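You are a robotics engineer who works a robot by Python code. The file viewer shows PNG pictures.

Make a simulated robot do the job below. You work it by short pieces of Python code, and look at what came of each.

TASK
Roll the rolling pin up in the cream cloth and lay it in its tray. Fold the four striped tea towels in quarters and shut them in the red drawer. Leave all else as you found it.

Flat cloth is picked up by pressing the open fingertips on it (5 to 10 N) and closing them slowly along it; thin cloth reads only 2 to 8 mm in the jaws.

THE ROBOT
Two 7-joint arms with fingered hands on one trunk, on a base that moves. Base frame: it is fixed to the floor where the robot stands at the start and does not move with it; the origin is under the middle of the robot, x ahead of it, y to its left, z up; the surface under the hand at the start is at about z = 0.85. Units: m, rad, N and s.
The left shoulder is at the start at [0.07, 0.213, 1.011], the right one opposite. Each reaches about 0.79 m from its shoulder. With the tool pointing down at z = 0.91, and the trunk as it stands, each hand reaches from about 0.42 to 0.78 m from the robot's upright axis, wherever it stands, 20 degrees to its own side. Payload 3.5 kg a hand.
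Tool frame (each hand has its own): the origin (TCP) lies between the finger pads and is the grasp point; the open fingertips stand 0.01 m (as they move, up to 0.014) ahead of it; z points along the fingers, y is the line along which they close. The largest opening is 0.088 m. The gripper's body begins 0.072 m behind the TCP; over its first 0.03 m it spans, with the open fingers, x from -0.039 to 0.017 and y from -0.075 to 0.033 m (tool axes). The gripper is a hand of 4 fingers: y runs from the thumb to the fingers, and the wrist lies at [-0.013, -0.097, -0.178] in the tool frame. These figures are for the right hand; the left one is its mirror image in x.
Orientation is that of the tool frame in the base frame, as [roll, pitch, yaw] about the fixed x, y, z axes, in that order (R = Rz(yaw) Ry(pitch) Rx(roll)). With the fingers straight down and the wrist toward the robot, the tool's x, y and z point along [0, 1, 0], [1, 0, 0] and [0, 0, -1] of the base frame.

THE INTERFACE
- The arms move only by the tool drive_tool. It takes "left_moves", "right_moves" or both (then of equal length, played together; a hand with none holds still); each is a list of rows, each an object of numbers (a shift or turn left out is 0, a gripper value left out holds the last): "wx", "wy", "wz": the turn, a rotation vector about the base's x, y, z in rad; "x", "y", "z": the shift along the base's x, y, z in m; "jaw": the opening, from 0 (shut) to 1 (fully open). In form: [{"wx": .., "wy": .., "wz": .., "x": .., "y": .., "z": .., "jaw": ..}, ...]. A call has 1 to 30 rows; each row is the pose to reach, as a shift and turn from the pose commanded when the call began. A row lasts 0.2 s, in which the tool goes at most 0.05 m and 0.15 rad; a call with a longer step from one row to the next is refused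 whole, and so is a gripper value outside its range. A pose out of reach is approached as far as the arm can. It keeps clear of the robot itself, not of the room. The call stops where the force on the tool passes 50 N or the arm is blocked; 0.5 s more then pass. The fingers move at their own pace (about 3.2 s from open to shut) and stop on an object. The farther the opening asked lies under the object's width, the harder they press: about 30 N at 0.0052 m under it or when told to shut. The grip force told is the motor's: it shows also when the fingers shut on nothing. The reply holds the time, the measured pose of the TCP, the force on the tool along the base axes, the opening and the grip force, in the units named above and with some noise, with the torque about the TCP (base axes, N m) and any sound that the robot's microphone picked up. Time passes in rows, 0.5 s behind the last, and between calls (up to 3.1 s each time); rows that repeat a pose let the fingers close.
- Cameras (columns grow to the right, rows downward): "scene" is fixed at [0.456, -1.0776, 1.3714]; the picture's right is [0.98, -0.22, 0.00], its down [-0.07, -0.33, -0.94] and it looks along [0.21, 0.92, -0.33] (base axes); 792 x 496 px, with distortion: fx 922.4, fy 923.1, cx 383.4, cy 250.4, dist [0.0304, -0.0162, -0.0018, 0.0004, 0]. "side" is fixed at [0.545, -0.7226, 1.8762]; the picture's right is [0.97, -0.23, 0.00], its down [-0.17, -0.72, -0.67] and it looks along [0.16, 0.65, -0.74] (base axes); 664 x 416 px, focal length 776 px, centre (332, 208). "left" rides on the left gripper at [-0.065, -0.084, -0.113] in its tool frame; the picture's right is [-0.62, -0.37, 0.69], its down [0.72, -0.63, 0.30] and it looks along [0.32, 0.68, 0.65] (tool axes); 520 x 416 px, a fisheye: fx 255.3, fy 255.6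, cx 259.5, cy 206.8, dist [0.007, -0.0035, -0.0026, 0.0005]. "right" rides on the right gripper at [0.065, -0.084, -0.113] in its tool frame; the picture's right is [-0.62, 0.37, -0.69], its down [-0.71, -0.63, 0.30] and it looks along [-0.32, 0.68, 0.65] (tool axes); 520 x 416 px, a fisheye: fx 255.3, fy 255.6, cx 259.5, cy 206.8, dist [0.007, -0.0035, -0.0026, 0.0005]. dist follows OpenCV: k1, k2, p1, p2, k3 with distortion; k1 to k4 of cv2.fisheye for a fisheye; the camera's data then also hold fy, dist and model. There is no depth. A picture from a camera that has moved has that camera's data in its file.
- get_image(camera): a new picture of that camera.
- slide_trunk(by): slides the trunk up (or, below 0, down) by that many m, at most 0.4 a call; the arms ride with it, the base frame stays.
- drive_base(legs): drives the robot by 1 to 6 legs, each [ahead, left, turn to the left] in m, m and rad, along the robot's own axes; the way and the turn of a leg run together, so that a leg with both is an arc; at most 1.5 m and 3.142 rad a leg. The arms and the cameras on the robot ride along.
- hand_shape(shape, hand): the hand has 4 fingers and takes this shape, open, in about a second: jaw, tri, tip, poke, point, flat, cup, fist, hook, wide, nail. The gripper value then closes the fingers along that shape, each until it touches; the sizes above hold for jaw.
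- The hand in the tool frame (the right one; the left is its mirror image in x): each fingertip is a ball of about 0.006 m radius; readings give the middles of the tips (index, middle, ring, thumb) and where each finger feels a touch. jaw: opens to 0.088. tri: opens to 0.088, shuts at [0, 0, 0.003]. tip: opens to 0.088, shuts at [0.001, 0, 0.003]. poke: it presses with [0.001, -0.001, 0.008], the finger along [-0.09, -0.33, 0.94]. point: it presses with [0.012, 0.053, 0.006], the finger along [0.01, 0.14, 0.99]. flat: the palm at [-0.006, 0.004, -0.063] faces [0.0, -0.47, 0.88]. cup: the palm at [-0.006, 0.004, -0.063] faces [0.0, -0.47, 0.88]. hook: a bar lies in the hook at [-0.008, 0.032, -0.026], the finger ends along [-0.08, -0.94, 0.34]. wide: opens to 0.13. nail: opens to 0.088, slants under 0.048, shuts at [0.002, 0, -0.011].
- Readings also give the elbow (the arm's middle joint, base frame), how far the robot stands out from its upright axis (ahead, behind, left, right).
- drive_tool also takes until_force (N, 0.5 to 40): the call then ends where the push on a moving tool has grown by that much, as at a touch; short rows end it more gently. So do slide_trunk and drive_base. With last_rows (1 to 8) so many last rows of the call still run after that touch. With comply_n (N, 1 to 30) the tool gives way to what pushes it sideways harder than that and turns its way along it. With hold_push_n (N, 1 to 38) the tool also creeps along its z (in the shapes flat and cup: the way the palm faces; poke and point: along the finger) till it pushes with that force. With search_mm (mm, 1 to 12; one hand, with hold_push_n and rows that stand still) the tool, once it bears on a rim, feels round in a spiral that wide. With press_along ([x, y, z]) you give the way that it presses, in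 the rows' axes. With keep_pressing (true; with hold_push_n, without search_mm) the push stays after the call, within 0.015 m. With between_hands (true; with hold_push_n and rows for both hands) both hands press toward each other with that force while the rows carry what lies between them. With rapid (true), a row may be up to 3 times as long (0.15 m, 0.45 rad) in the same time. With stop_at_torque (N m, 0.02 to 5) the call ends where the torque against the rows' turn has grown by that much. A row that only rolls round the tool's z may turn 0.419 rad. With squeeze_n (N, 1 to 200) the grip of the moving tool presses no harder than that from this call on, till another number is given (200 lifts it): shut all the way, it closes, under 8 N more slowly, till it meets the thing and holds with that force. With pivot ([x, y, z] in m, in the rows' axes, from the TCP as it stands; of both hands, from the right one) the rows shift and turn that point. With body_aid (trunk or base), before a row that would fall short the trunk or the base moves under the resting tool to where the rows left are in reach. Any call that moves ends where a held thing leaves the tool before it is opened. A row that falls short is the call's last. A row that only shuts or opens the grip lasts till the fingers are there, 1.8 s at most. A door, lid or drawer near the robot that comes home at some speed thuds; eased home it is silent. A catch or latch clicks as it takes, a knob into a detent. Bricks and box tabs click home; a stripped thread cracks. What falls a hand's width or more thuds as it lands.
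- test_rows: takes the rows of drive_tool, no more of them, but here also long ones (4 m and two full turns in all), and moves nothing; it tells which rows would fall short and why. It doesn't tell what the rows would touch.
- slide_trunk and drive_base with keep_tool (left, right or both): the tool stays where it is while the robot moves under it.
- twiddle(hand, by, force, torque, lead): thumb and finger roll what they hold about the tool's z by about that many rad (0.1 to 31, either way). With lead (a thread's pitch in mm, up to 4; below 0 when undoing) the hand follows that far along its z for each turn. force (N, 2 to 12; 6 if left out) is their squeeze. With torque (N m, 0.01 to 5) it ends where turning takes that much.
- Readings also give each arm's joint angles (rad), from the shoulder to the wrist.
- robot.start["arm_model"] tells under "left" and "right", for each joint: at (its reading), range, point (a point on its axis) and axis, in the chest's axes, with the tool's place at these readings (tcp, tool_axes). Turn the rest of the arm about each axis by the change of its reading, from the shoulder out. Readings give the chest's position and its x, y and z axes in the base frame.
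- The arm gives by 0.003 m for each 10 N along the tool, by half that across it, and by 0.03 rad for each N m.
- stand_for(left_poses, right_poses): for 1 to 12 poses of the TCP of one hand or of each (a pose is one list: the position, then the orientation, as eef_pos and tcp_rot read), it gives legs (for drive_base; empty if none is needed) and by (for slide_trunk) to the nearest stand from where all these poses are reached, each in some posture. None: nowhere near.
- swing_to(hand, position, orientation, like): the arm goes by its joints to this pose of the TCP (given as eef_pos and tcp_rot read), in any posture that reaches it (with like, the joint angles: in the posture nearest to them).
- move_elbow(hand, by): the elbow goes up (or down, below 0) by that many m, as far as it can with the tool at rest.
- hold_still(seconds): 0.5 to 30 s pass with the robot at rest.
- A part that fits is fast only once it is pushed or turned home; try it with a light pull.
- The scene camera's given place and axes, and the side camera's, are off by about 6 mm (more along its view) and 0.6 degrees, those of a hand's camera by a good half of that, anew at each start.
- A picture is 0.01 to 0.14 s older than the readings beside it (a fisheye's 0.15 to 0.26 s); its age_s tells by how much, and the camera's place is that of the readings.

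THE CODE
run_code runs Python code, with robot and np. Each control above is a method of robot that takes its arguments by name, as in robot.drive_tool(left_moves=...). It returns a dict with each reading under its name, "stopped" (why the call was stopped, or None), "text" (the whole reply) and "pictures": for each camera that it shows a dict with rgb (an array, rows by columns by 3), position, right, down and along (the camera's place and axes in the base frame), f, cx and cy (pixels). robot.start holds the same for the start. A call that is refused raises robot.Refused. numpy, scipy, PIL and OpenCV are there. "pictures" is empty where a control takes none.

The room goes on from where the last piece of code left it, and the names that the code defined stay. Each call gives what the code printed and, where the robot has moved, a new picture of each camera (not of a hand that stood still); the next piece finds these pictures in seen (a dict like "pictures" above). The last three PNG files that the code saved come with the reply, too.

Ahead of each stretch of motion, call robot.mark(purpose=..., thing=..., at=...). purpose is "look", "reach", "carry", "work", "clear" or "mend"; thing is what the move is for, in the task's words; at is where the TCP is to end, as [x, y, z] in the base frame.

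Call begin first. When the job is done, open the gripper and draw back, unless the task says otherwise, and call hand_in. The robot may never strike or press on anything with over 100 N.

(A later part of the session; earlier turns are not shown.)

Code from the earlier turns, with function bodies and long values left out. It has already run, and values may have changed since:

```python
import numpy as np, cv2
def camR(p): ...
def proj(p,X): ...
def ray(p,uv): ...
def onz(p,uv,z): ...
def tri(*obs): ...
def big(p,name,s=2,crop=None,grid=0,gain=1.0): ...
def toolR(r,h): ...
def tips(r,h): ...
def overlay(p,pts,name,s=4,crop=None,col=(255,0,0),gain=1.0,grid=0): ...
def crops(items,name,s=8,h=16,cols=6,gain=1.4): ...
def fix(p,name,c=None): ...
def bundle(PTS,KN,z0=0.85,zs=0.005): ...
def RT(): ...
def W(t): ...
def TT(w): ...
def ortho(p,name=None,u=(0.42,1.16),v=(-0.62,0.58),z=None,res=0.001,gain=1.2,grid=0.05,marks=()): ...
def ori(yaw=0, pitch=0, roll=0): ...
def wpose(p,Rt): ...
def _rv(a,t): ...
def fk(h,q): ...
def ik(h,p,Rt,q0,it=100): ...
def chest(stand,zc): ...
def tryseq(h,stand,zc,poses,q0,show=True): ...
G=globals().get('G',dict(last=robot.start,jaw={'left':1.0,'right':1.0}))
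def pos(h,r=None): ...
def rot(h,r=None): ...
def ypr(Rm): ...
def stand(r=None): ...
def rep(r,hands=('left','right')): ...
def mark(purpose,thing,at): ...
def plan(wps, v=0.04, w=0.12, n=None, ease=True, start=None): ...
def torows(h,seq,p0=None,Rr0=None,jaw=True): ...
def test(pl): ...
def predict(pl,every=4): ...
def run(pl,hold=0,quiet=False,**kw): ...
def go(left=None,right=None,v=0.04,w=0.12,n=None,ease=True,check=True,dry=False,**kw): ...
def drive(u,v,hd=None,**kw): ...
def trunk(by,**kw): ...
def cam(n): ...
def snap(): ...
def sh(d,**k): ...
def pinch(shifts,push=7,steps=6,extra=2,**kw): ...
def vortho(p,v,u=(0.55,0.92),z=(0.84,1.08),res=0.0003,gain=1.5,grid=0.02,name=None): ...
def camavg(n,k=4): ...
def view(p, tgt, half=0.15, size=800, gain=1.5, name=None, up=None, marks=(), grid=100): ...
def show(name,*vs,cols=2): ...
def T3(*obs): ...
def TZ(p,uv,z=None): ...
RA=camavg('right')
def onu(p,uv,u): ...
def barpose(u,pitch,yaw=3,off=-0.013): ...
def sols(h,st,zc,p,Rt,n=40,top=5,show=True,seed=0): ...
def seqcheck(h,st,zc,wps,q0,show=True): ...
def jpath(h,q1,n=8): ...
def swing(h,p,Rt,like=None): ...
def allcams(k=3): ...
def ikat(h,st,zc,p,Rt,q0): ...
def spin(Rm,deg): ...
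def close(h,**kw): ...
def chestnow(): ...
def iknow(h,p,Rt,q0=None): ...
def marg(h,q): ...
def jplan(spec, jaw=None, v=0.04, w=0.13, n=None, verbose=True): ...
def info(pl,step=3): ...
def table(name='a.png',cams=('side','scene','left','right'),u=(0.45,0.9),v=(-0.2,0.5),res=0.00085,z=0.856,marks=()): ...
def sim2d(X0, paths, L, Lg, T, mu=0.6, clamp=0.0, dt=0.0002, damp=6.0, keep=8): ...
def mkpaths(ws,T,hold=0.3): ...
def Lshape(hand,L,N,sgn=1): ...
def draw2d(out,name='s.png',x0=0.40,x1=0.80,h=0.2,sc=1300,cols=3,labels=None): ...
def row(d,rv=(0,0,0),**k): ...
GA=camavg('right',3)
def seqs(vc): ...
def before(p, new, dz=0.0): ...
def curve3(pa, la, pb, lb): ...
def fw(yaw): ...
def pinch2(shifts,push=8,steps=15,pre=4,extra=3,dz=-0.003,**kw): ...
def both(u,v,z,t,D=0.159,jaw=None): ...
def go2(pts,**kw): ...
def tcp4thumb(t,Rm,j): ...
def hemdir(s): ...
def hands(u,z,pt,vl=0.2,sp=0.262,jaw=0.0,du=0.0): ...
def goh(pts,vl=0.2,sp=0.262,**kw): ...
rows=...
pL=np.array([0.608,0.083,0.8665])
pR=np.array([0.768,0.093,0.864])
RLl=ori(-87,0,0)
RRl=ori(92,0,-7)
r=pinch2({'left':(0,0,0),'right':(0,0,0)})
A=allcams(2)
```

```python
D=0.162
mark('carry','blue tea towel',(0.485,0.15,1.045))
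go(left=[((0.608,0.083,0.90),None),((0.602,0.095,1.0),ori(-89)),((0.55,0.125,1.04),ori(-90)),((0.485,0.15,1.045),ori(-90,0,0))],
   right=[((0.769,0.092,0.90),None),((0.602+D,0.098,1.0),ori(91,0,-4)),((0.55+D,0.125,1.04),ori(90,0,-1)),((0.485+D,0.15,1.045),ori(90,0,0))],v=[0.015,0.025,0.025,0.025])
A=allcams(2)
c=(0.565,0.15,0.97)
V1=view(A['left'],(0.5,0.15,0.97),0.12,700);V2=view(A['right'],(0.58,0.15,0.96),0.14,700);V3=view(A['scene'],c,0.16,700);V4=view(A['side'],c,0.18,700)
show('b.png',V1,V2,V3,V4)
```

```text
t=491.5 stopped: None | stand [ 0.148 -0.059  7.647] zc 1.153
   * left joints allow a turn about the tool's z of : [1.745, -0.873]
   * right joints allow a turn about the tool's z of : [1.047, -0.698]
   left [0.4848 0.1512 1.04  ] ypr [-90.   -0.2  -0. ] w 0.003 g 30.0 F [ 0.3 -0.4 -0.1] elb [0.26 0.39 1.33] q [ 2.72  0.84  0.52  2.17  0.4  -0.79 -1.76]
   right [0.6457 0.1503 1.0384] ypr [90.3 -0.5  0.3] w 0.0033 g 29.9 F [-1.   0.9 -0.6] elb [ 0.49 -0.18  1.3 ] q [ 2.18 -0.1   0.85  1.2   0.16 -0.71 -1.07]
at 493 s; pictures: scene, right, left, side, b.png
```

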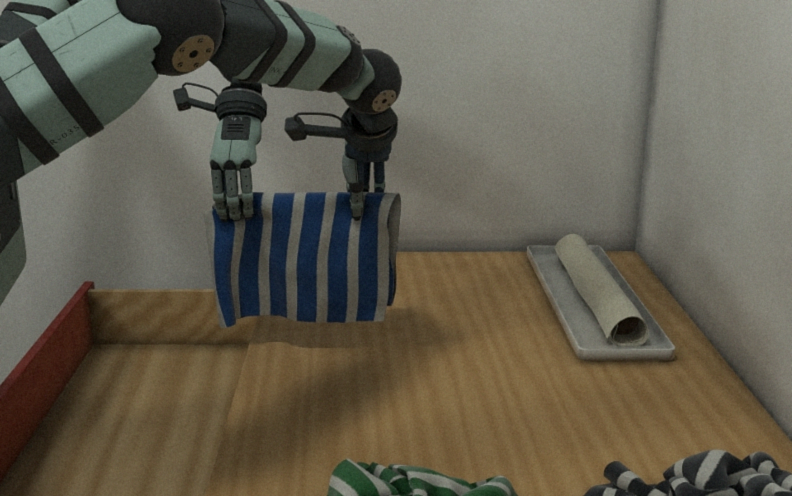

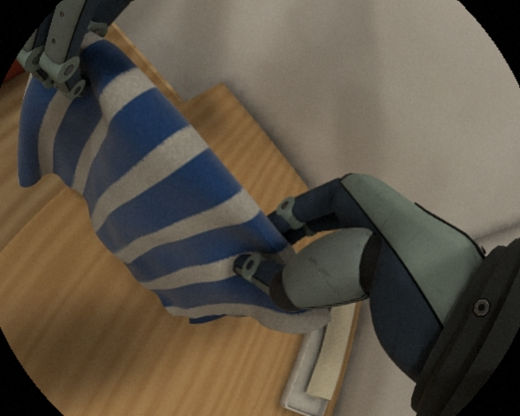

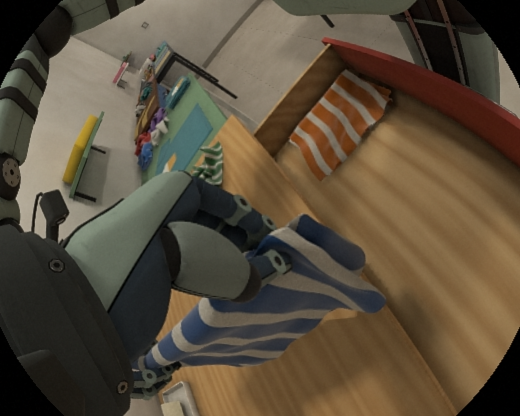

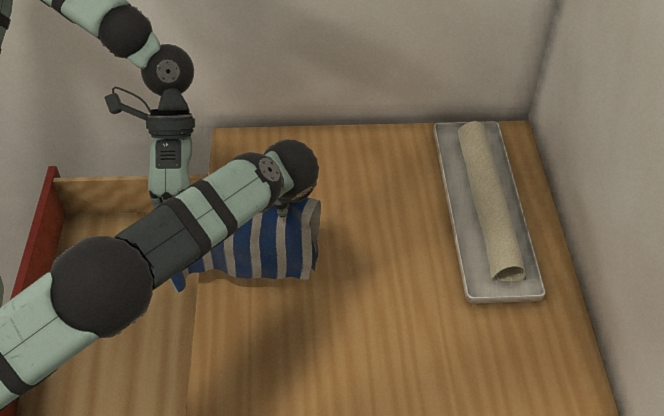

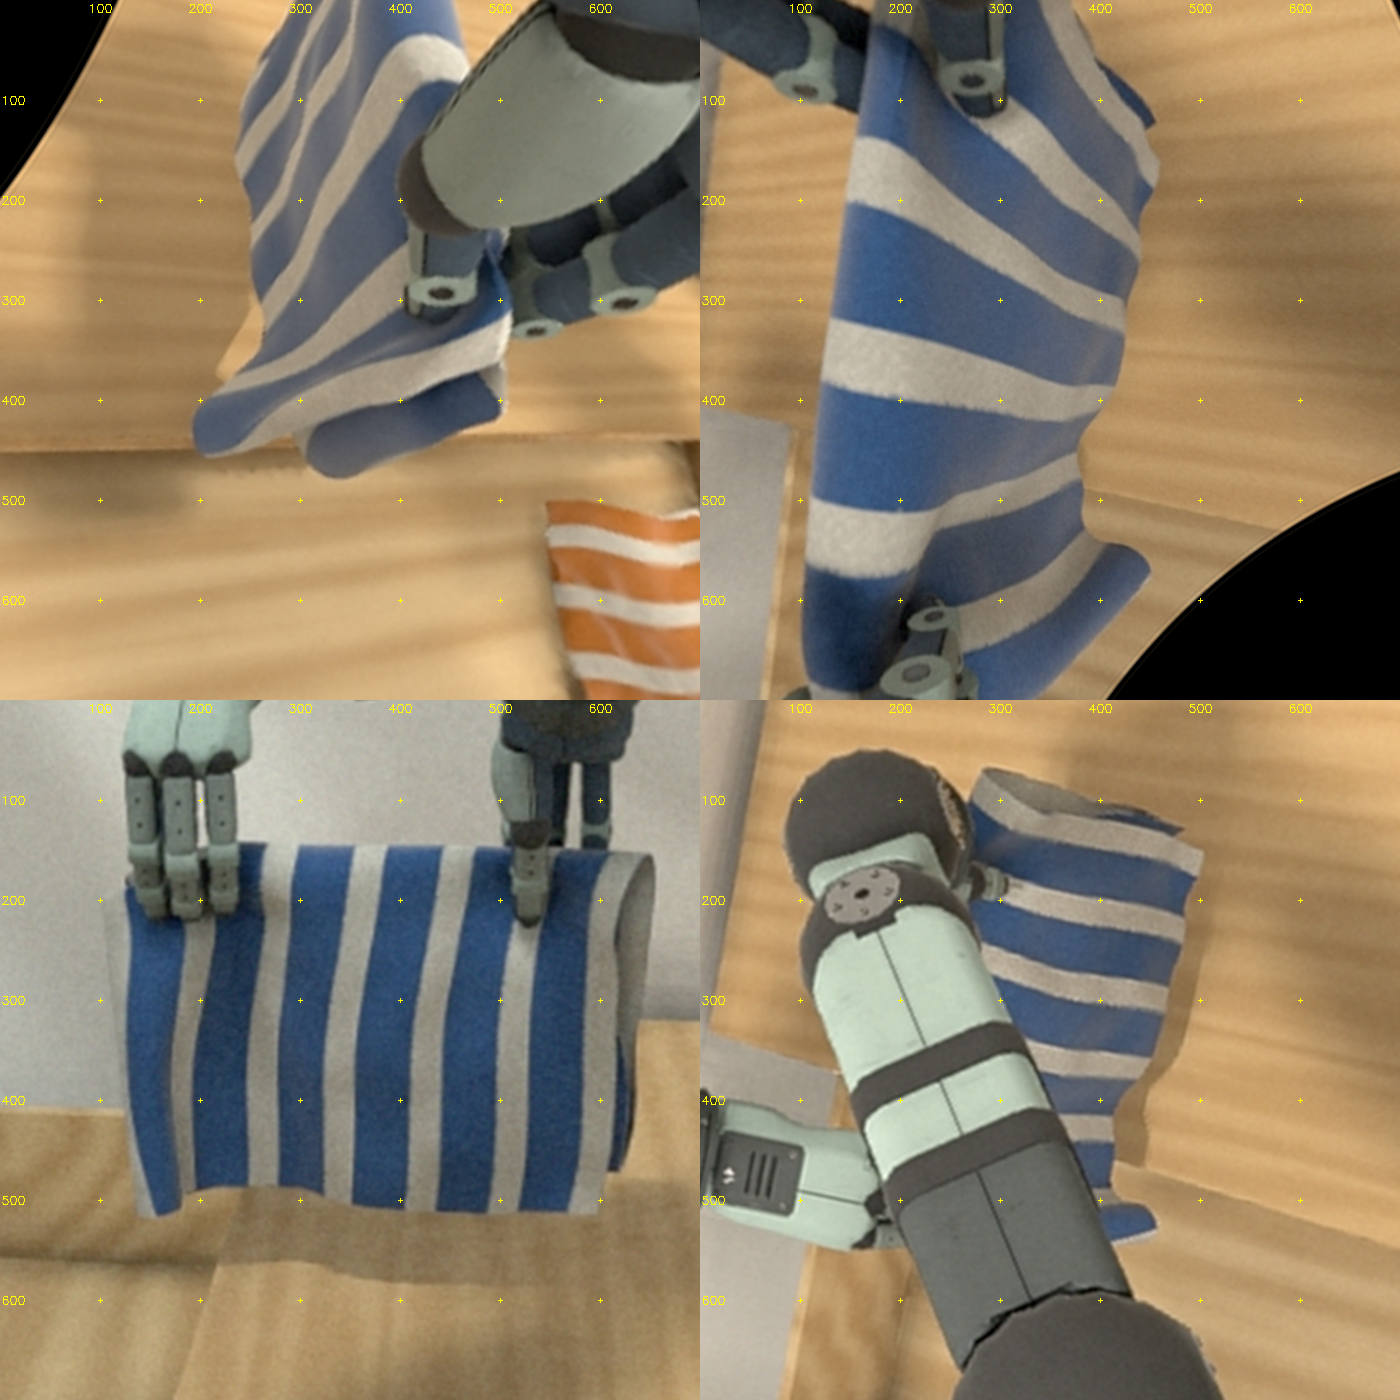

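```python
print(T3((V3,(160,515)),(V4,(455,527)),(V2,(447,568))),T3((V3,(597,512)),(V4,(504,152)),(V2,(460,160))),T3((V3,(622,470)),(V4,(485,130)),(V2,(456,123))))
def both(u,v,z,t,jaw=None):
    return ((u,v,z),ori(-90,-t,0),jaw),((u+D,v,z),ori(90,t,0),jaw)
mark('carry','blue tea towel',(0.275,0.15,1.04))
drive(-0.06,-0.059,8)
pts=[(0.272,0.165,0.95,12),(0.27,0.16,0.885,22),(0.269,0.14,0.868,24),(0.266,0.098,0.858,24),(0.263,0.058,0.848,21),(0.261,0.012,0.83,16),(0.258,-0.028,0.802,12),(0.257,-0.052,0.768,10)]
pl=go2(pts,dry=True)
```

```text
(array([0.4812, 0.1117, 0.9012]), [0.0005, 0.0011, 0.0005]) (array([0.6791, 0.1276, 0.9029]), [0.0008, 0.0005, 0.0012]) (array([0.6886, 0.1269, 0.9236]), [0.0019, 0.0004, 0.0021])
t=494.8 stopped: None | stand [-0.064 -0.058  8.449] zc 1.153
   left [0.2777 0.1511 1.0403] ypr [-89.9  -0.2   0. ] w 0.003 g 30.1 F [ 0.5 -1.1  0.3] elb [0.06 0.38 1.33] q [ 2.72  0.84  0.51  2.17  0.4  -0.79 -1.76]
   right [0.4386 0.1505 1.0383] ypr [90.5 -0.5  0.3] w 0.0033 g 30.3 F [-1.2  0.6 -0.7] elb [ 0.28 -0.18  1.3 ] q [ 2.17 -0.1   0.85  1.2   0.16 -0.71 -1.07]
12 rows ['every row is in reach']
  predict left max err 0.0001 elbow max v 0.381 end [0.27 0.19 1.19] q [ 1.78  0.02  0.74  1.95  0.25  0.11 -1.53]
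  predict right max err 0.0002 elbow max v -0.177 end [ 0.33 -0.32  1.16] q [ 1.69  0.41  0.48  1.56 -0.3  -0.28 -1.66]
at 495 s; pictures: scene, right, left, side
```

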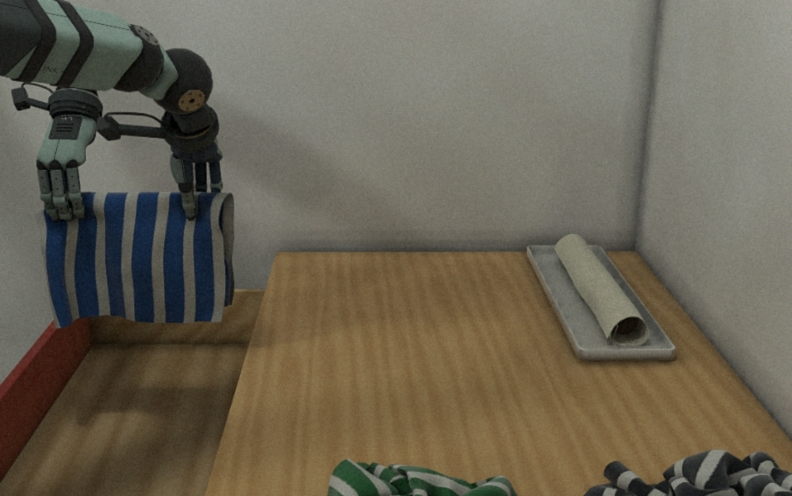

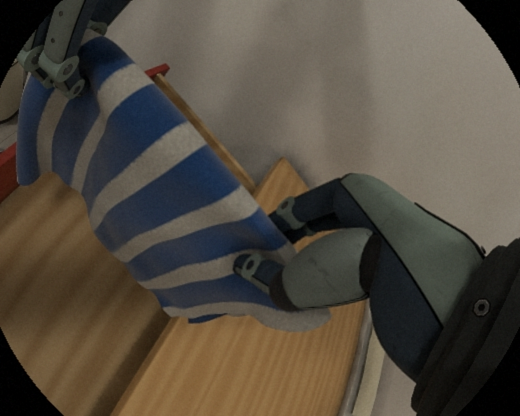

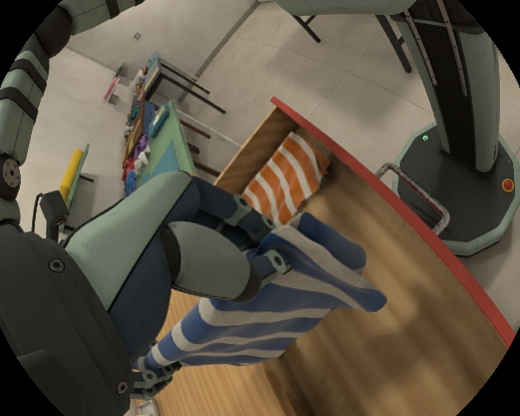

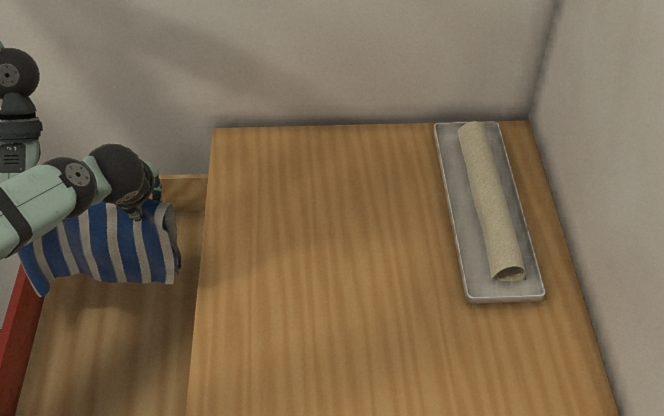

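```python
mark('work','blue tea towel',(0.263,0.058,0.848))
go2(pts[:5],v=[0.025,0.022,0.014,0.014,0.014])
A=allcams(2)
c=(0.35,0.08,0.78)
V1=view(A['left'],(0.28,0.07,0.77),0.13,700);V2=view(A['right'],(0.35,0.07,0.77),0.15,700);V3=view(A['scene'],c,0.15,700);V4=view(A['side'],c,0.15,700)
show('b.png',V1,V2,V3,V4)
```

```text
t=499.6 stopped: None | stand [-0.064 -0.058  8.449] zc 1.153
   * left joints allow a turn about the tool's z of : [1.396, -1.047]
   * right joints allow a turn about the tool's z of : [2.094, -2.618]
   left [0.2622 0.058  0.8484] ypr [-90.1 -21.    0.1] w 0.0026 g 30.1 F [ 1.  -0.6  0.2] elb [0.23 0.24 1.29] q [ 2.14  0.22  0.68  2.2   0.39 -0.06 -1.51]
   right [0.4245 0.0579 0.8479] ypr [89.7 21.   0.2] w 0.003 g 29.9 F [-2.   0.8 -0.6] elb [ 0.34 -0.29  1.18] q [ 1.74  0.3   0.66  1.55 -0.32 -0.24 -1.52]
at 500 s; pictures: scene, right, left, side, b.png
```

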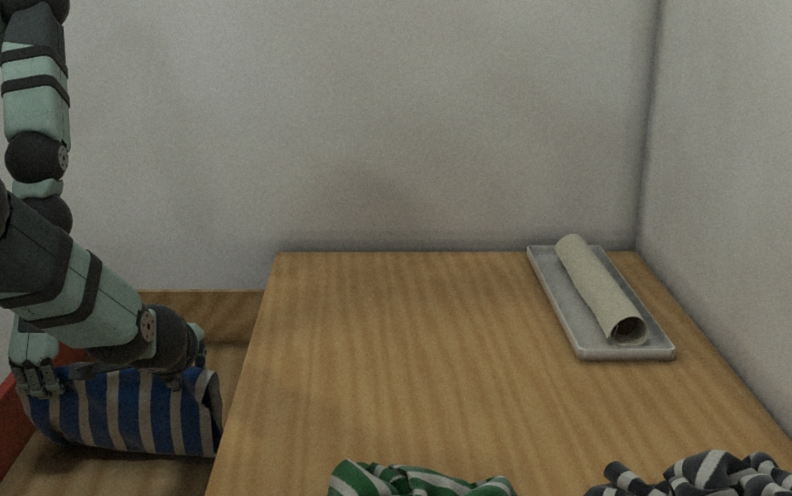

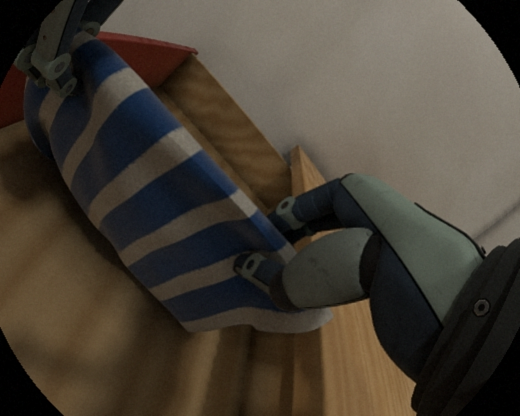

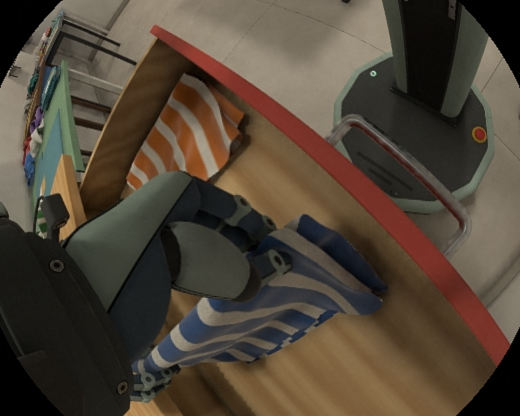

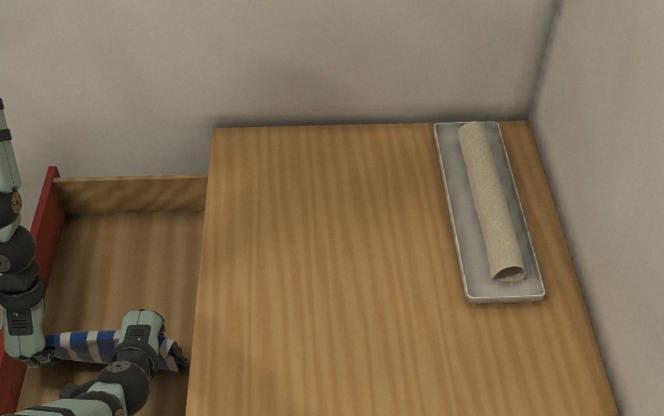

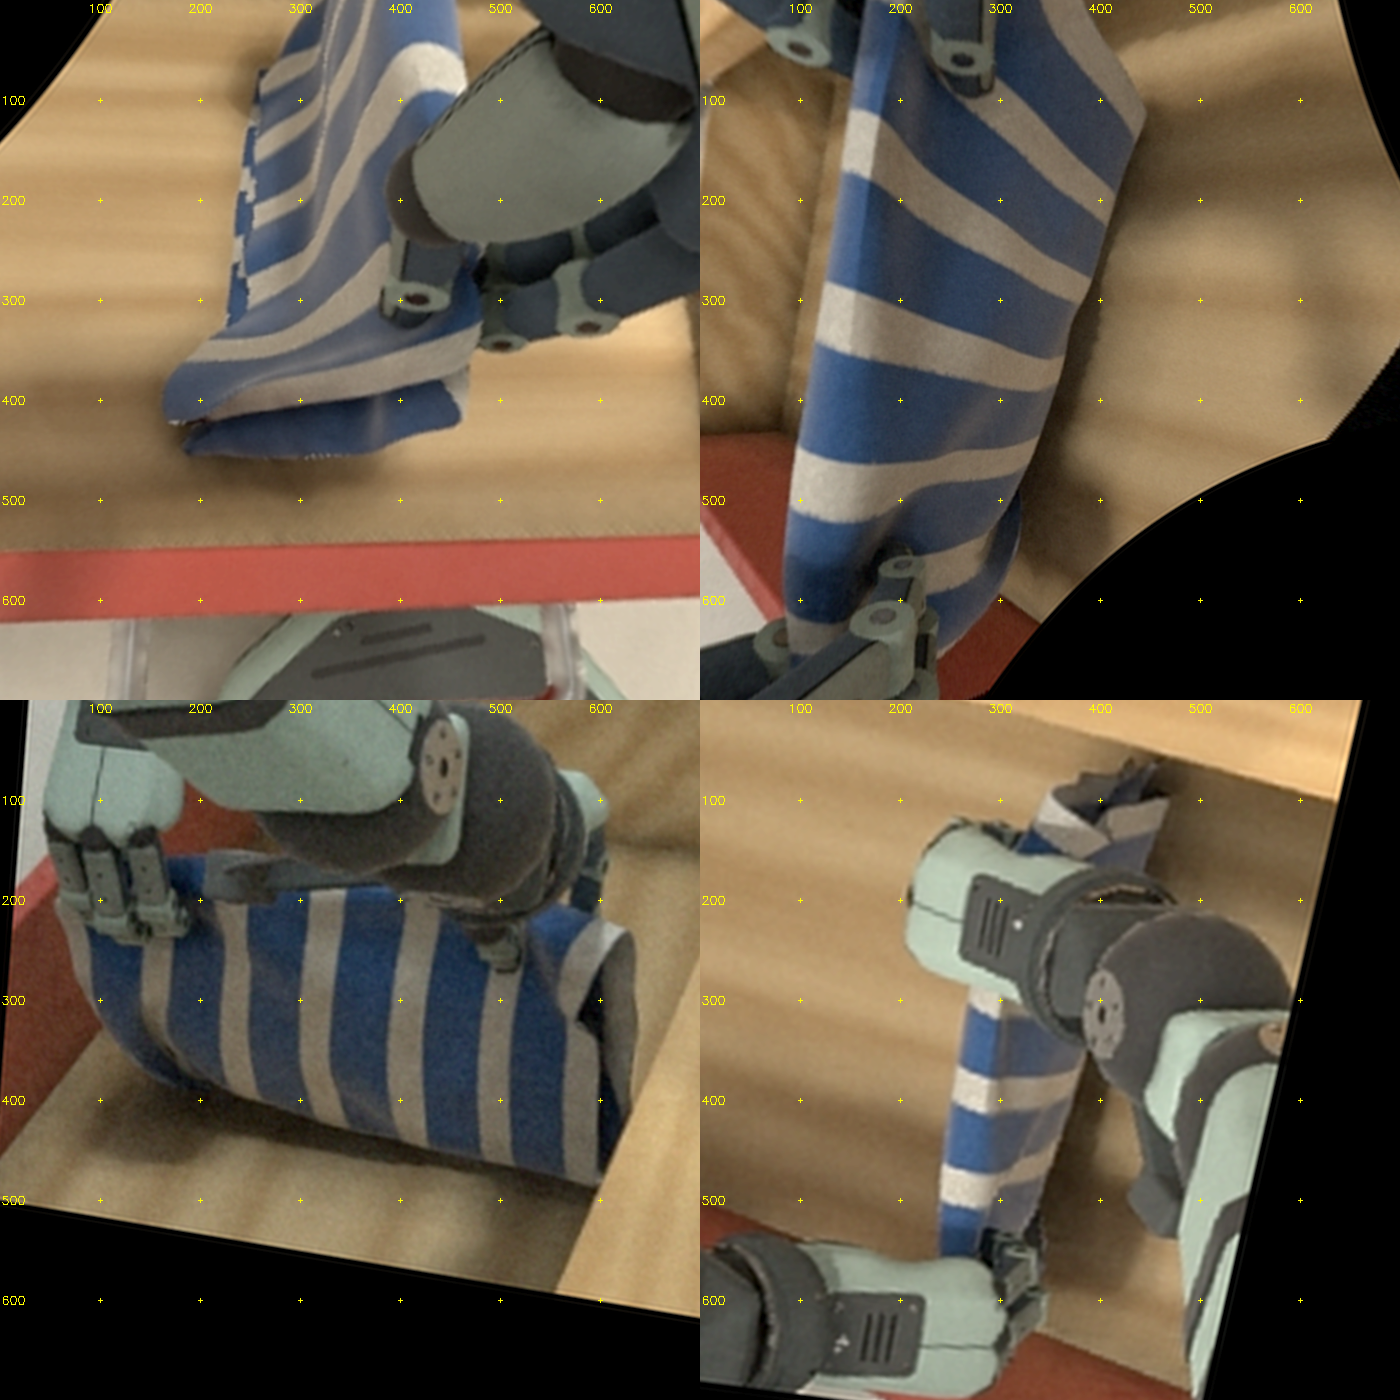

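```python
mark('work','blue tea towel',(0.257,-0.054,0.768))
go2([(0.261,0.012,0.83,16),(0.258,-0.03,0.802,12),(0.257,-0.054,0.768,10)],v=0.016)
mark('clear','blue tea towel',(0.26,-0.05,0.91))
rows=[sh([0,0,0],jaw=0.14),sh([0,0,0],jaw=0.28),sh([0,0,0.002],jaw=0.38),sh([0,-0.001,0.006],jaw=0.38),sh([0,-0.002,0.014],jaw=0.38),sh([0,-0.004,0.028],jaw=0.38),sh([0,-0.005,0.05],jaw=0.38),sh([0,-0.005,0.08],jaw=0.38),sh([0,-0.005,0.11],jaw=0.38),sh([0,-0.005,0.135],jaw=0.38),sh([0,-0.005,0.148],jaw=0.38)]
r=robot.drive_tool(left_moves=rows,right_moves=rows); rep(r); G['jaw']={'left':0.38,'right':0.38}
A=allcams(3)
table(u=(0.15,0.56),v=(-0.33,0.17),res=0.00075,z=0.737)
```

```text
t=502.3 stopped: None | stand [-0.064 -0.058  8.449] zc 1.151
   * left joints allow a turn about the tool's z of : [1.396, -1.396]
   * right joints allow a turn about the tool's z of : [1.92, -2.269]
   left [ 0.2567 -0.055   0.7674] ypr [-90.  -10.1   0. ] w 0.002 g 29.5 F [ 1.3 -0.5  0.3] elb [0.27 0.19 1.19] q [ 1.78  0.02  0.73  1.96  0.25  0.12 -1.52]
   right [ 0.4191 -0.0544  0.7674] ypr [90.3 10.3  0. ] w 0.003 g 30.2 F [-2.2  0.8 -0.1] elb [ 0.33 -0.32  1.16] q [ 1.71  0.4   0.46  1.57 -0.32 -0.28 -1.66]
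t=506.0 stopped: None | stand [-0.064 -0.058  8.449] zc 1.153
   * left joints allow a turn about the tool's z of : [1.396, -1.047]
   * right joints allow a turn about the tool's z of : [1.92, -2.269]
   left [ 0.2569 -0.0602  0.9163] ypr [-90.  -10.   -0.1] w 0.033 g 0.1 F [-0.2 -0.4  0.4] elb [0.23 0.21 1.31] q [ 2.18  0.14  0.96  2.15  0.37 -0.13 -1.27]
   right [ 0.4196 -0.0599  0.9164] ypr [90.3 10.2 -0. ] w 0.0317 g 0.1 F [-0.7  0.7 -0.2] elb [ 0.29 -0.36  1.27] q [ 2.14  0.5   0.47  1.84 -0.18 -0.38 -1.51]
at 506 s; pictures: scene, right, left, side, a.png
```

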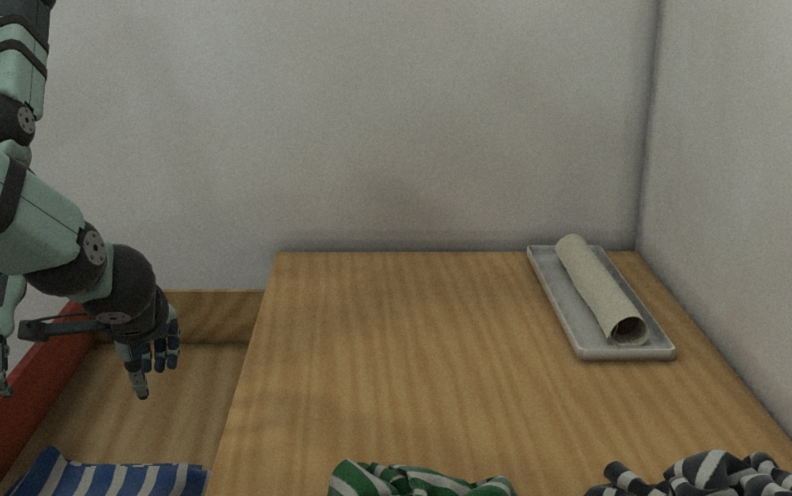

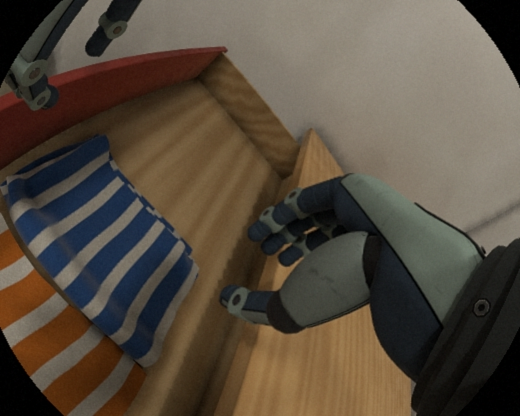

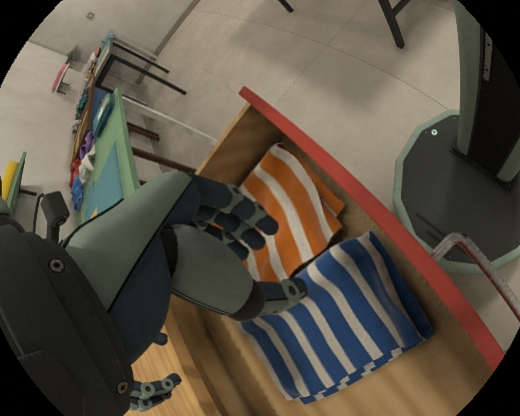

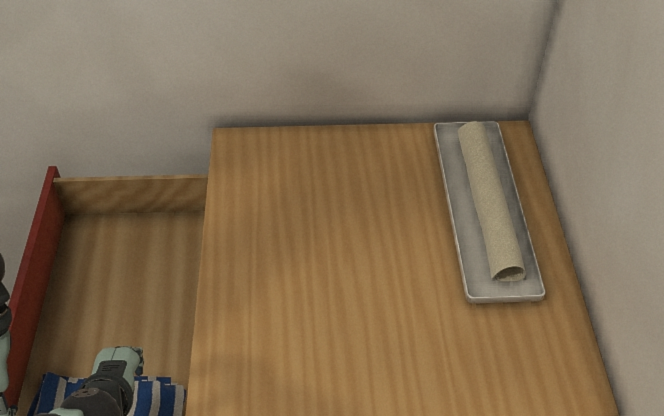

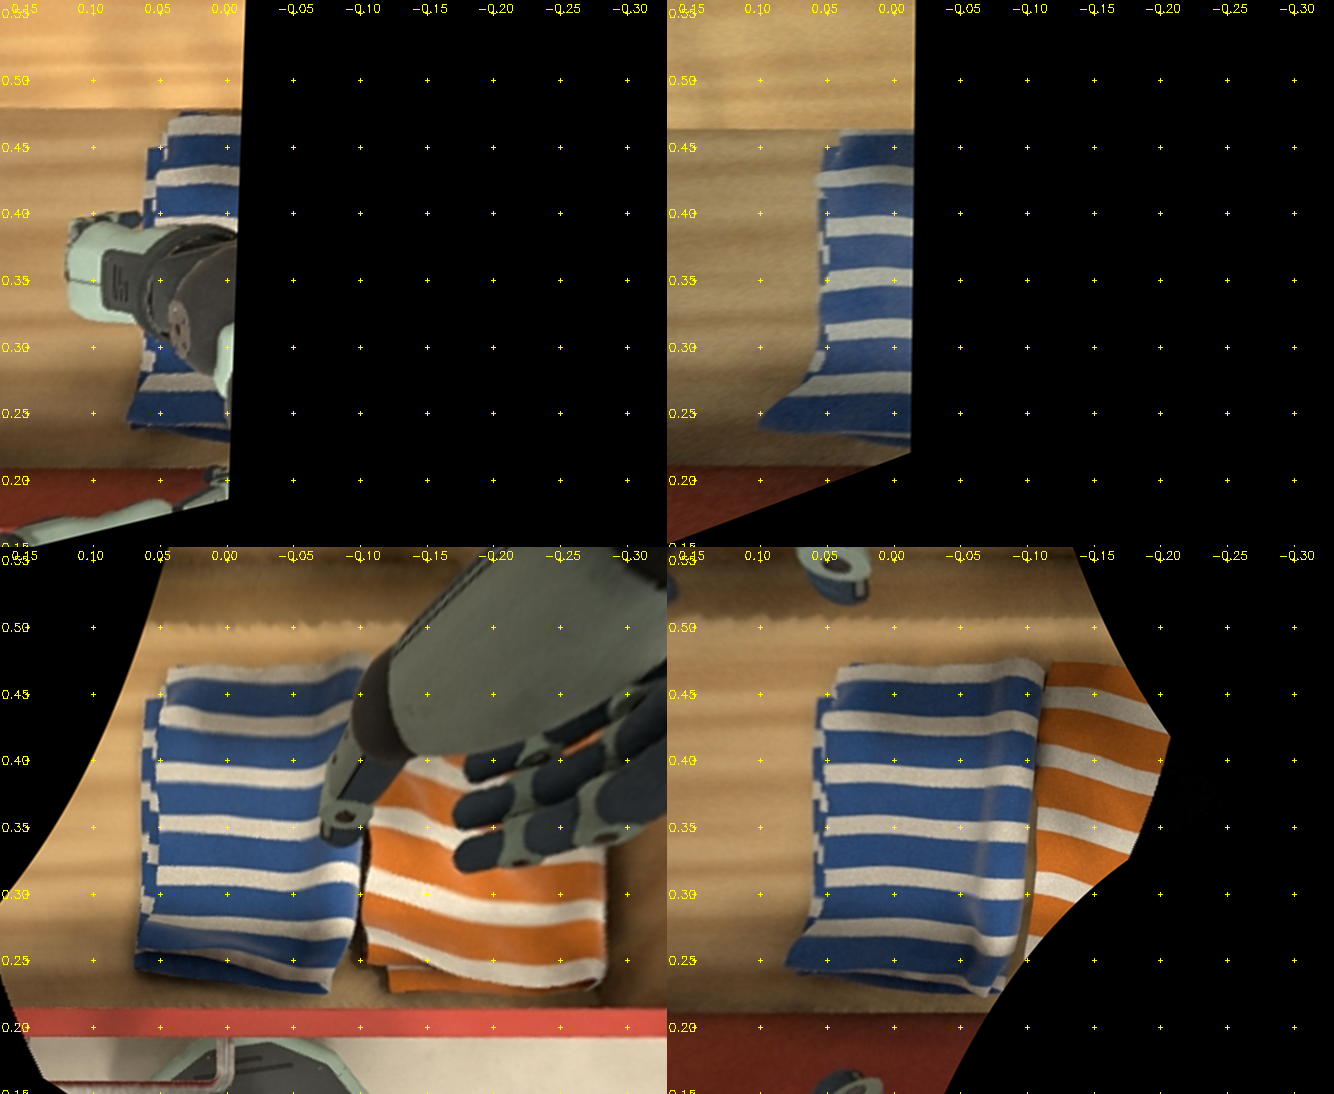

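```python
print(type(GA),type(RA))
for nm,p in (('GA',GA),('RA',RA)):
    if 'rgb' in p: print(nm,TT(p['position']).round(3))
    else: print(nm,p.keys())
def getp(p): return p if 'rgb' in p else p['right']
show('b.png',view(getp(GA),(0.69,-0.27,0.87),0.19,750),view(getp(RA),(0.69,-0.27,0.87),0.19,750))
```

```text
<class 'dict'> <class 'dict'>
GA [ 0.492 -0.122  1.093]
RA [ 0.673 -0.063  1.153]
at 506 s; pictures: b.png
```

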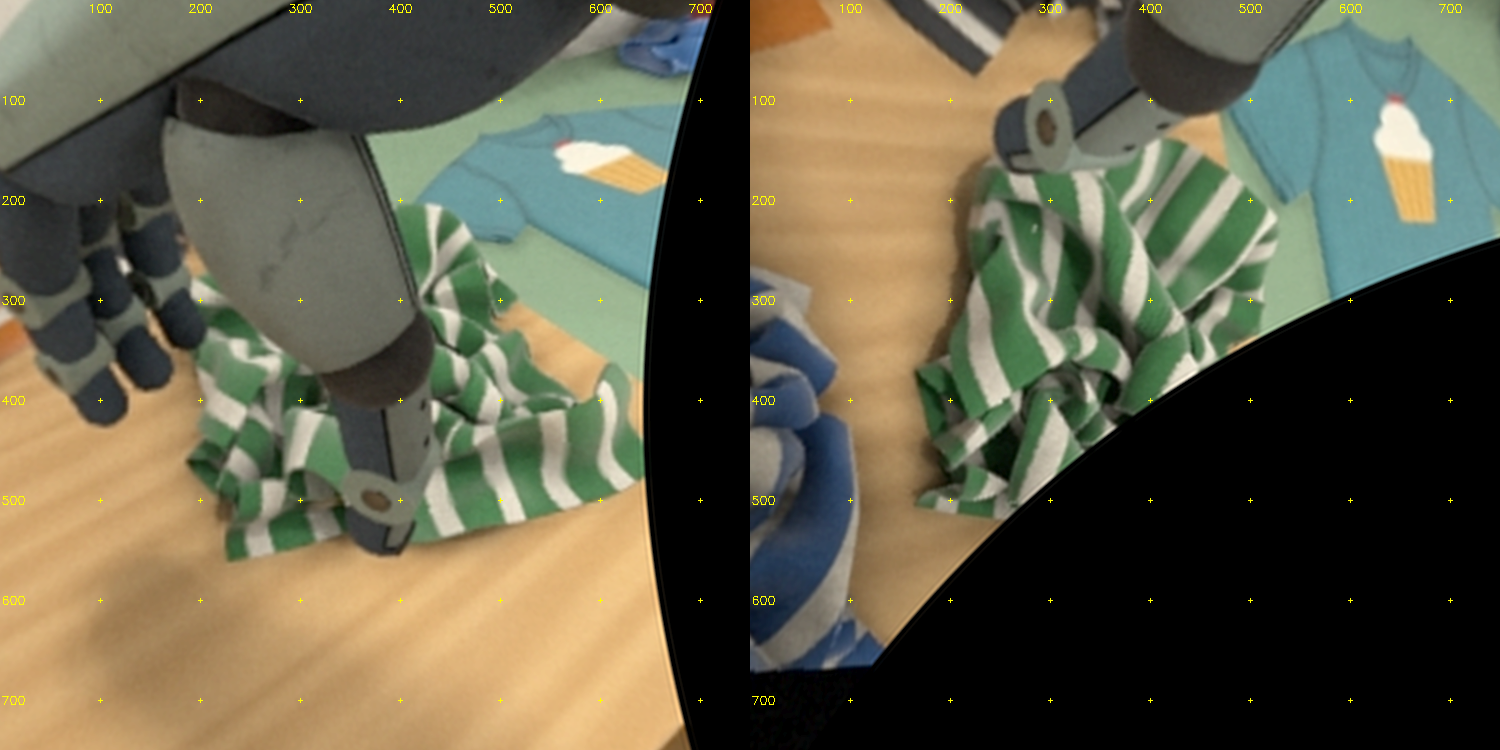

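```python
new=(0.148,-0.12,8)
pl_=before((0.60,-0.03,1.0),new); pr_=before((0.60,-0.38,1.02),new); print(pl_,pr_)
mark('reach','green tea towel',(0.60,-0.38,1.02))
go(left=[((0.29,-0.02,0.97),ori(-60,0),0.45),(pl_,ori(-15,0),0.5)],right=[((0.42,-0.17,0.985),ori(55,5),0.45),(pr_,ori(5,0),0.5)],v=0.035,w=0.135)
drive(*new)
A=allcams(3); c=(0.68,-0.27,0.87)
VL=view(A['left'],c,0.19,750);VR=view(A['right'],c,0.19,750)
show('b.png',VL,VR)
table(cams=('left','right'),u=(0.52,0.86),v=(-0.46,-0.08),res=0.00052,z=0.862)
```

```text
(np.float64(0.3875246543083333), np.float64(0.03512407837556615), 1.0) (np.float64(0.3902657748608213), np.float64(-0.31486518754285703), 1.02)
t=509.5 stopped: None | stand [-0.064 -0.058  8.449] zc 1.153
   * left joints allow a turn about the tool's z of : [3.142, -1.222]
   * right joints allow a turn about the tool's z of : [4.014, -3.491]
   left [0.388  0.0349 0.9997] ypr [-14.9   0.    0. ] w 0.0429 g 0.1 F [ 0.2 -0.9  0.8] elb [0.17 0.25 1.36] q [ 2.42  0.3   0.91  2.14  0.71  0.14 -0.19]
   right [ 0.3901 -0.3149  1.0197] ypr [ 4.8 -0.3 -0.2] w 0.0426 g 0.2 F [-0.8  1.  -0.3] elb [ 0.13 -0.52  1.26] q [ 2.96  1.21  0.49  2.39  1.18  0.11 -0.5 ]
t=511.9 stopped: None | stand [ 0.153 -0.123  7.589] zc 1.153
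   left [ 0.5967 -0.0316  0.9999] ypr [-15.4  -0.    0. ] w 0.0429 g 0.1 F [-0.2 -0.9  0.1] elb [0.38 0.19 1.36] q [ 2.42  0.3   0.91  2.15  0.71  0.14 -0.19]
   right [ 0.5962 -0.3802  1.0196] ypr [ 4.3 -0.3 -0.2] w 0.0429 g 0.1 F [-1.   0.5 -0.7] elb [ 0.33 -0.59  1.26] q [ 2.96  1.2   0.49  2.39  1.17  0.11 -0.49]
at 512 s; pictures: scene, right, left, side, b.png, a.png
```

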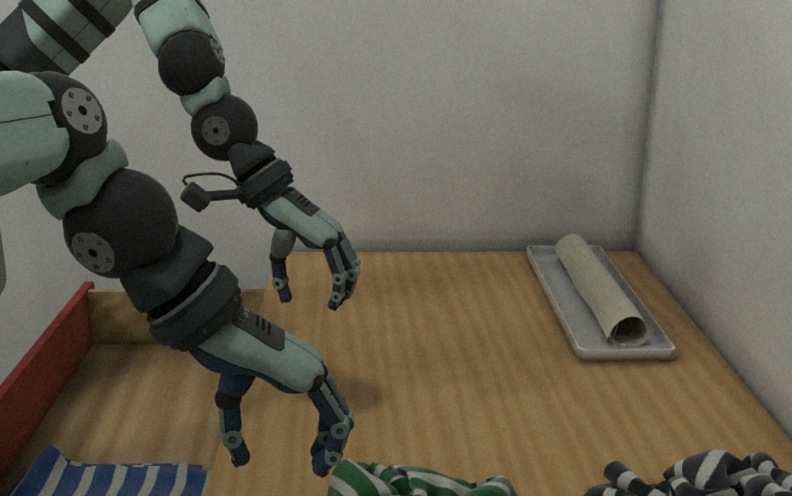

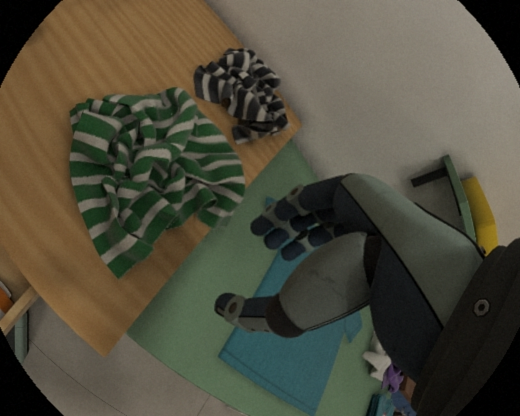

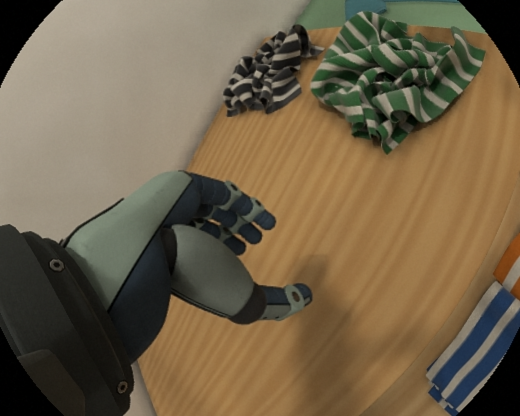

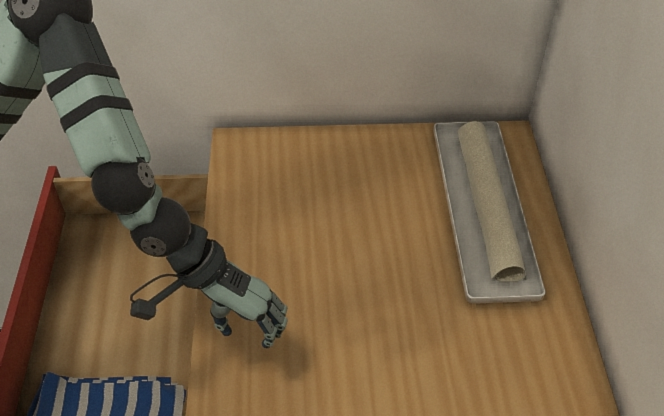

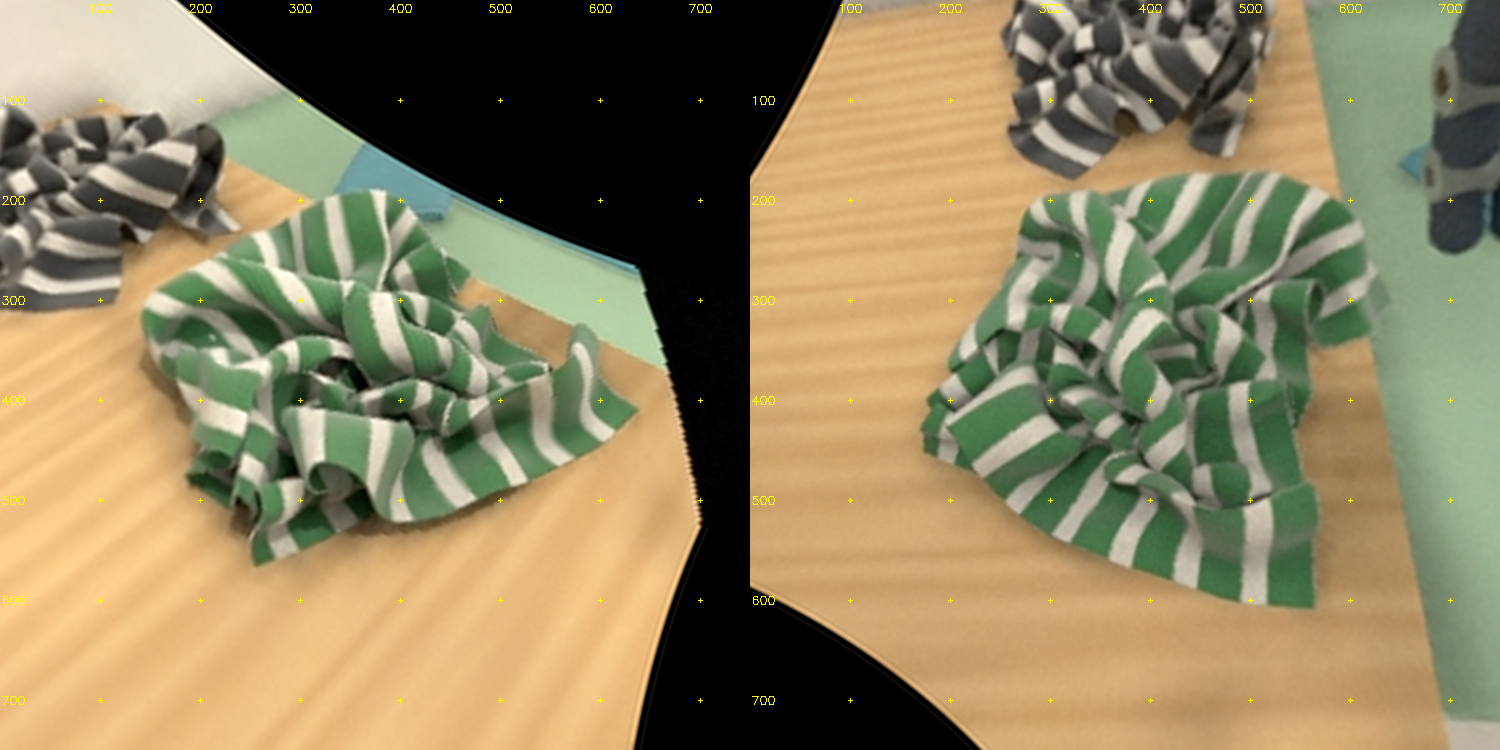

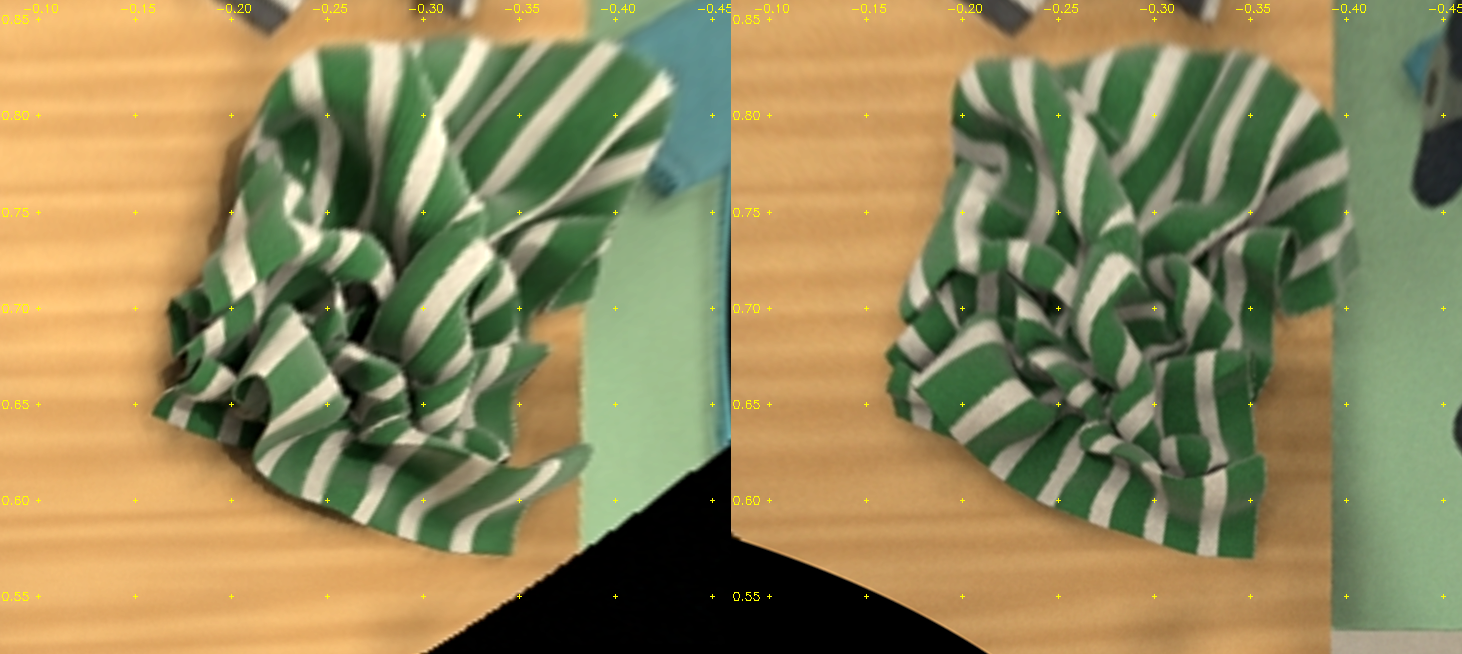

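```python
A['left']=camavg('left',8); A['right']=camavg('right',8)
V1=view(A['left'],(0.66,-0.2,0.865),0.075,750,gain=1.7);V2=view(A['right'],(0.66,-0.2,0.865),0.075,750,gain=1.8)
V3=view(A['left'],(0.67,-0.35,0.865),0.11,750,gain=1.7);V4=view(A['right'],(0.67,-0.35,0.865),0.11,750,gain=1.8)
show('b.png',V1,V2,V3,V4)
show('a.png',view(A['scene'],(0.68,-0.19,0.87),0.1,750,gain=1.8),view(A['right'],(0.77,-0.28,0.865),0.13,750,gain=1.8))
```

```text
at 512 s; pictures: b.png, a.png
```

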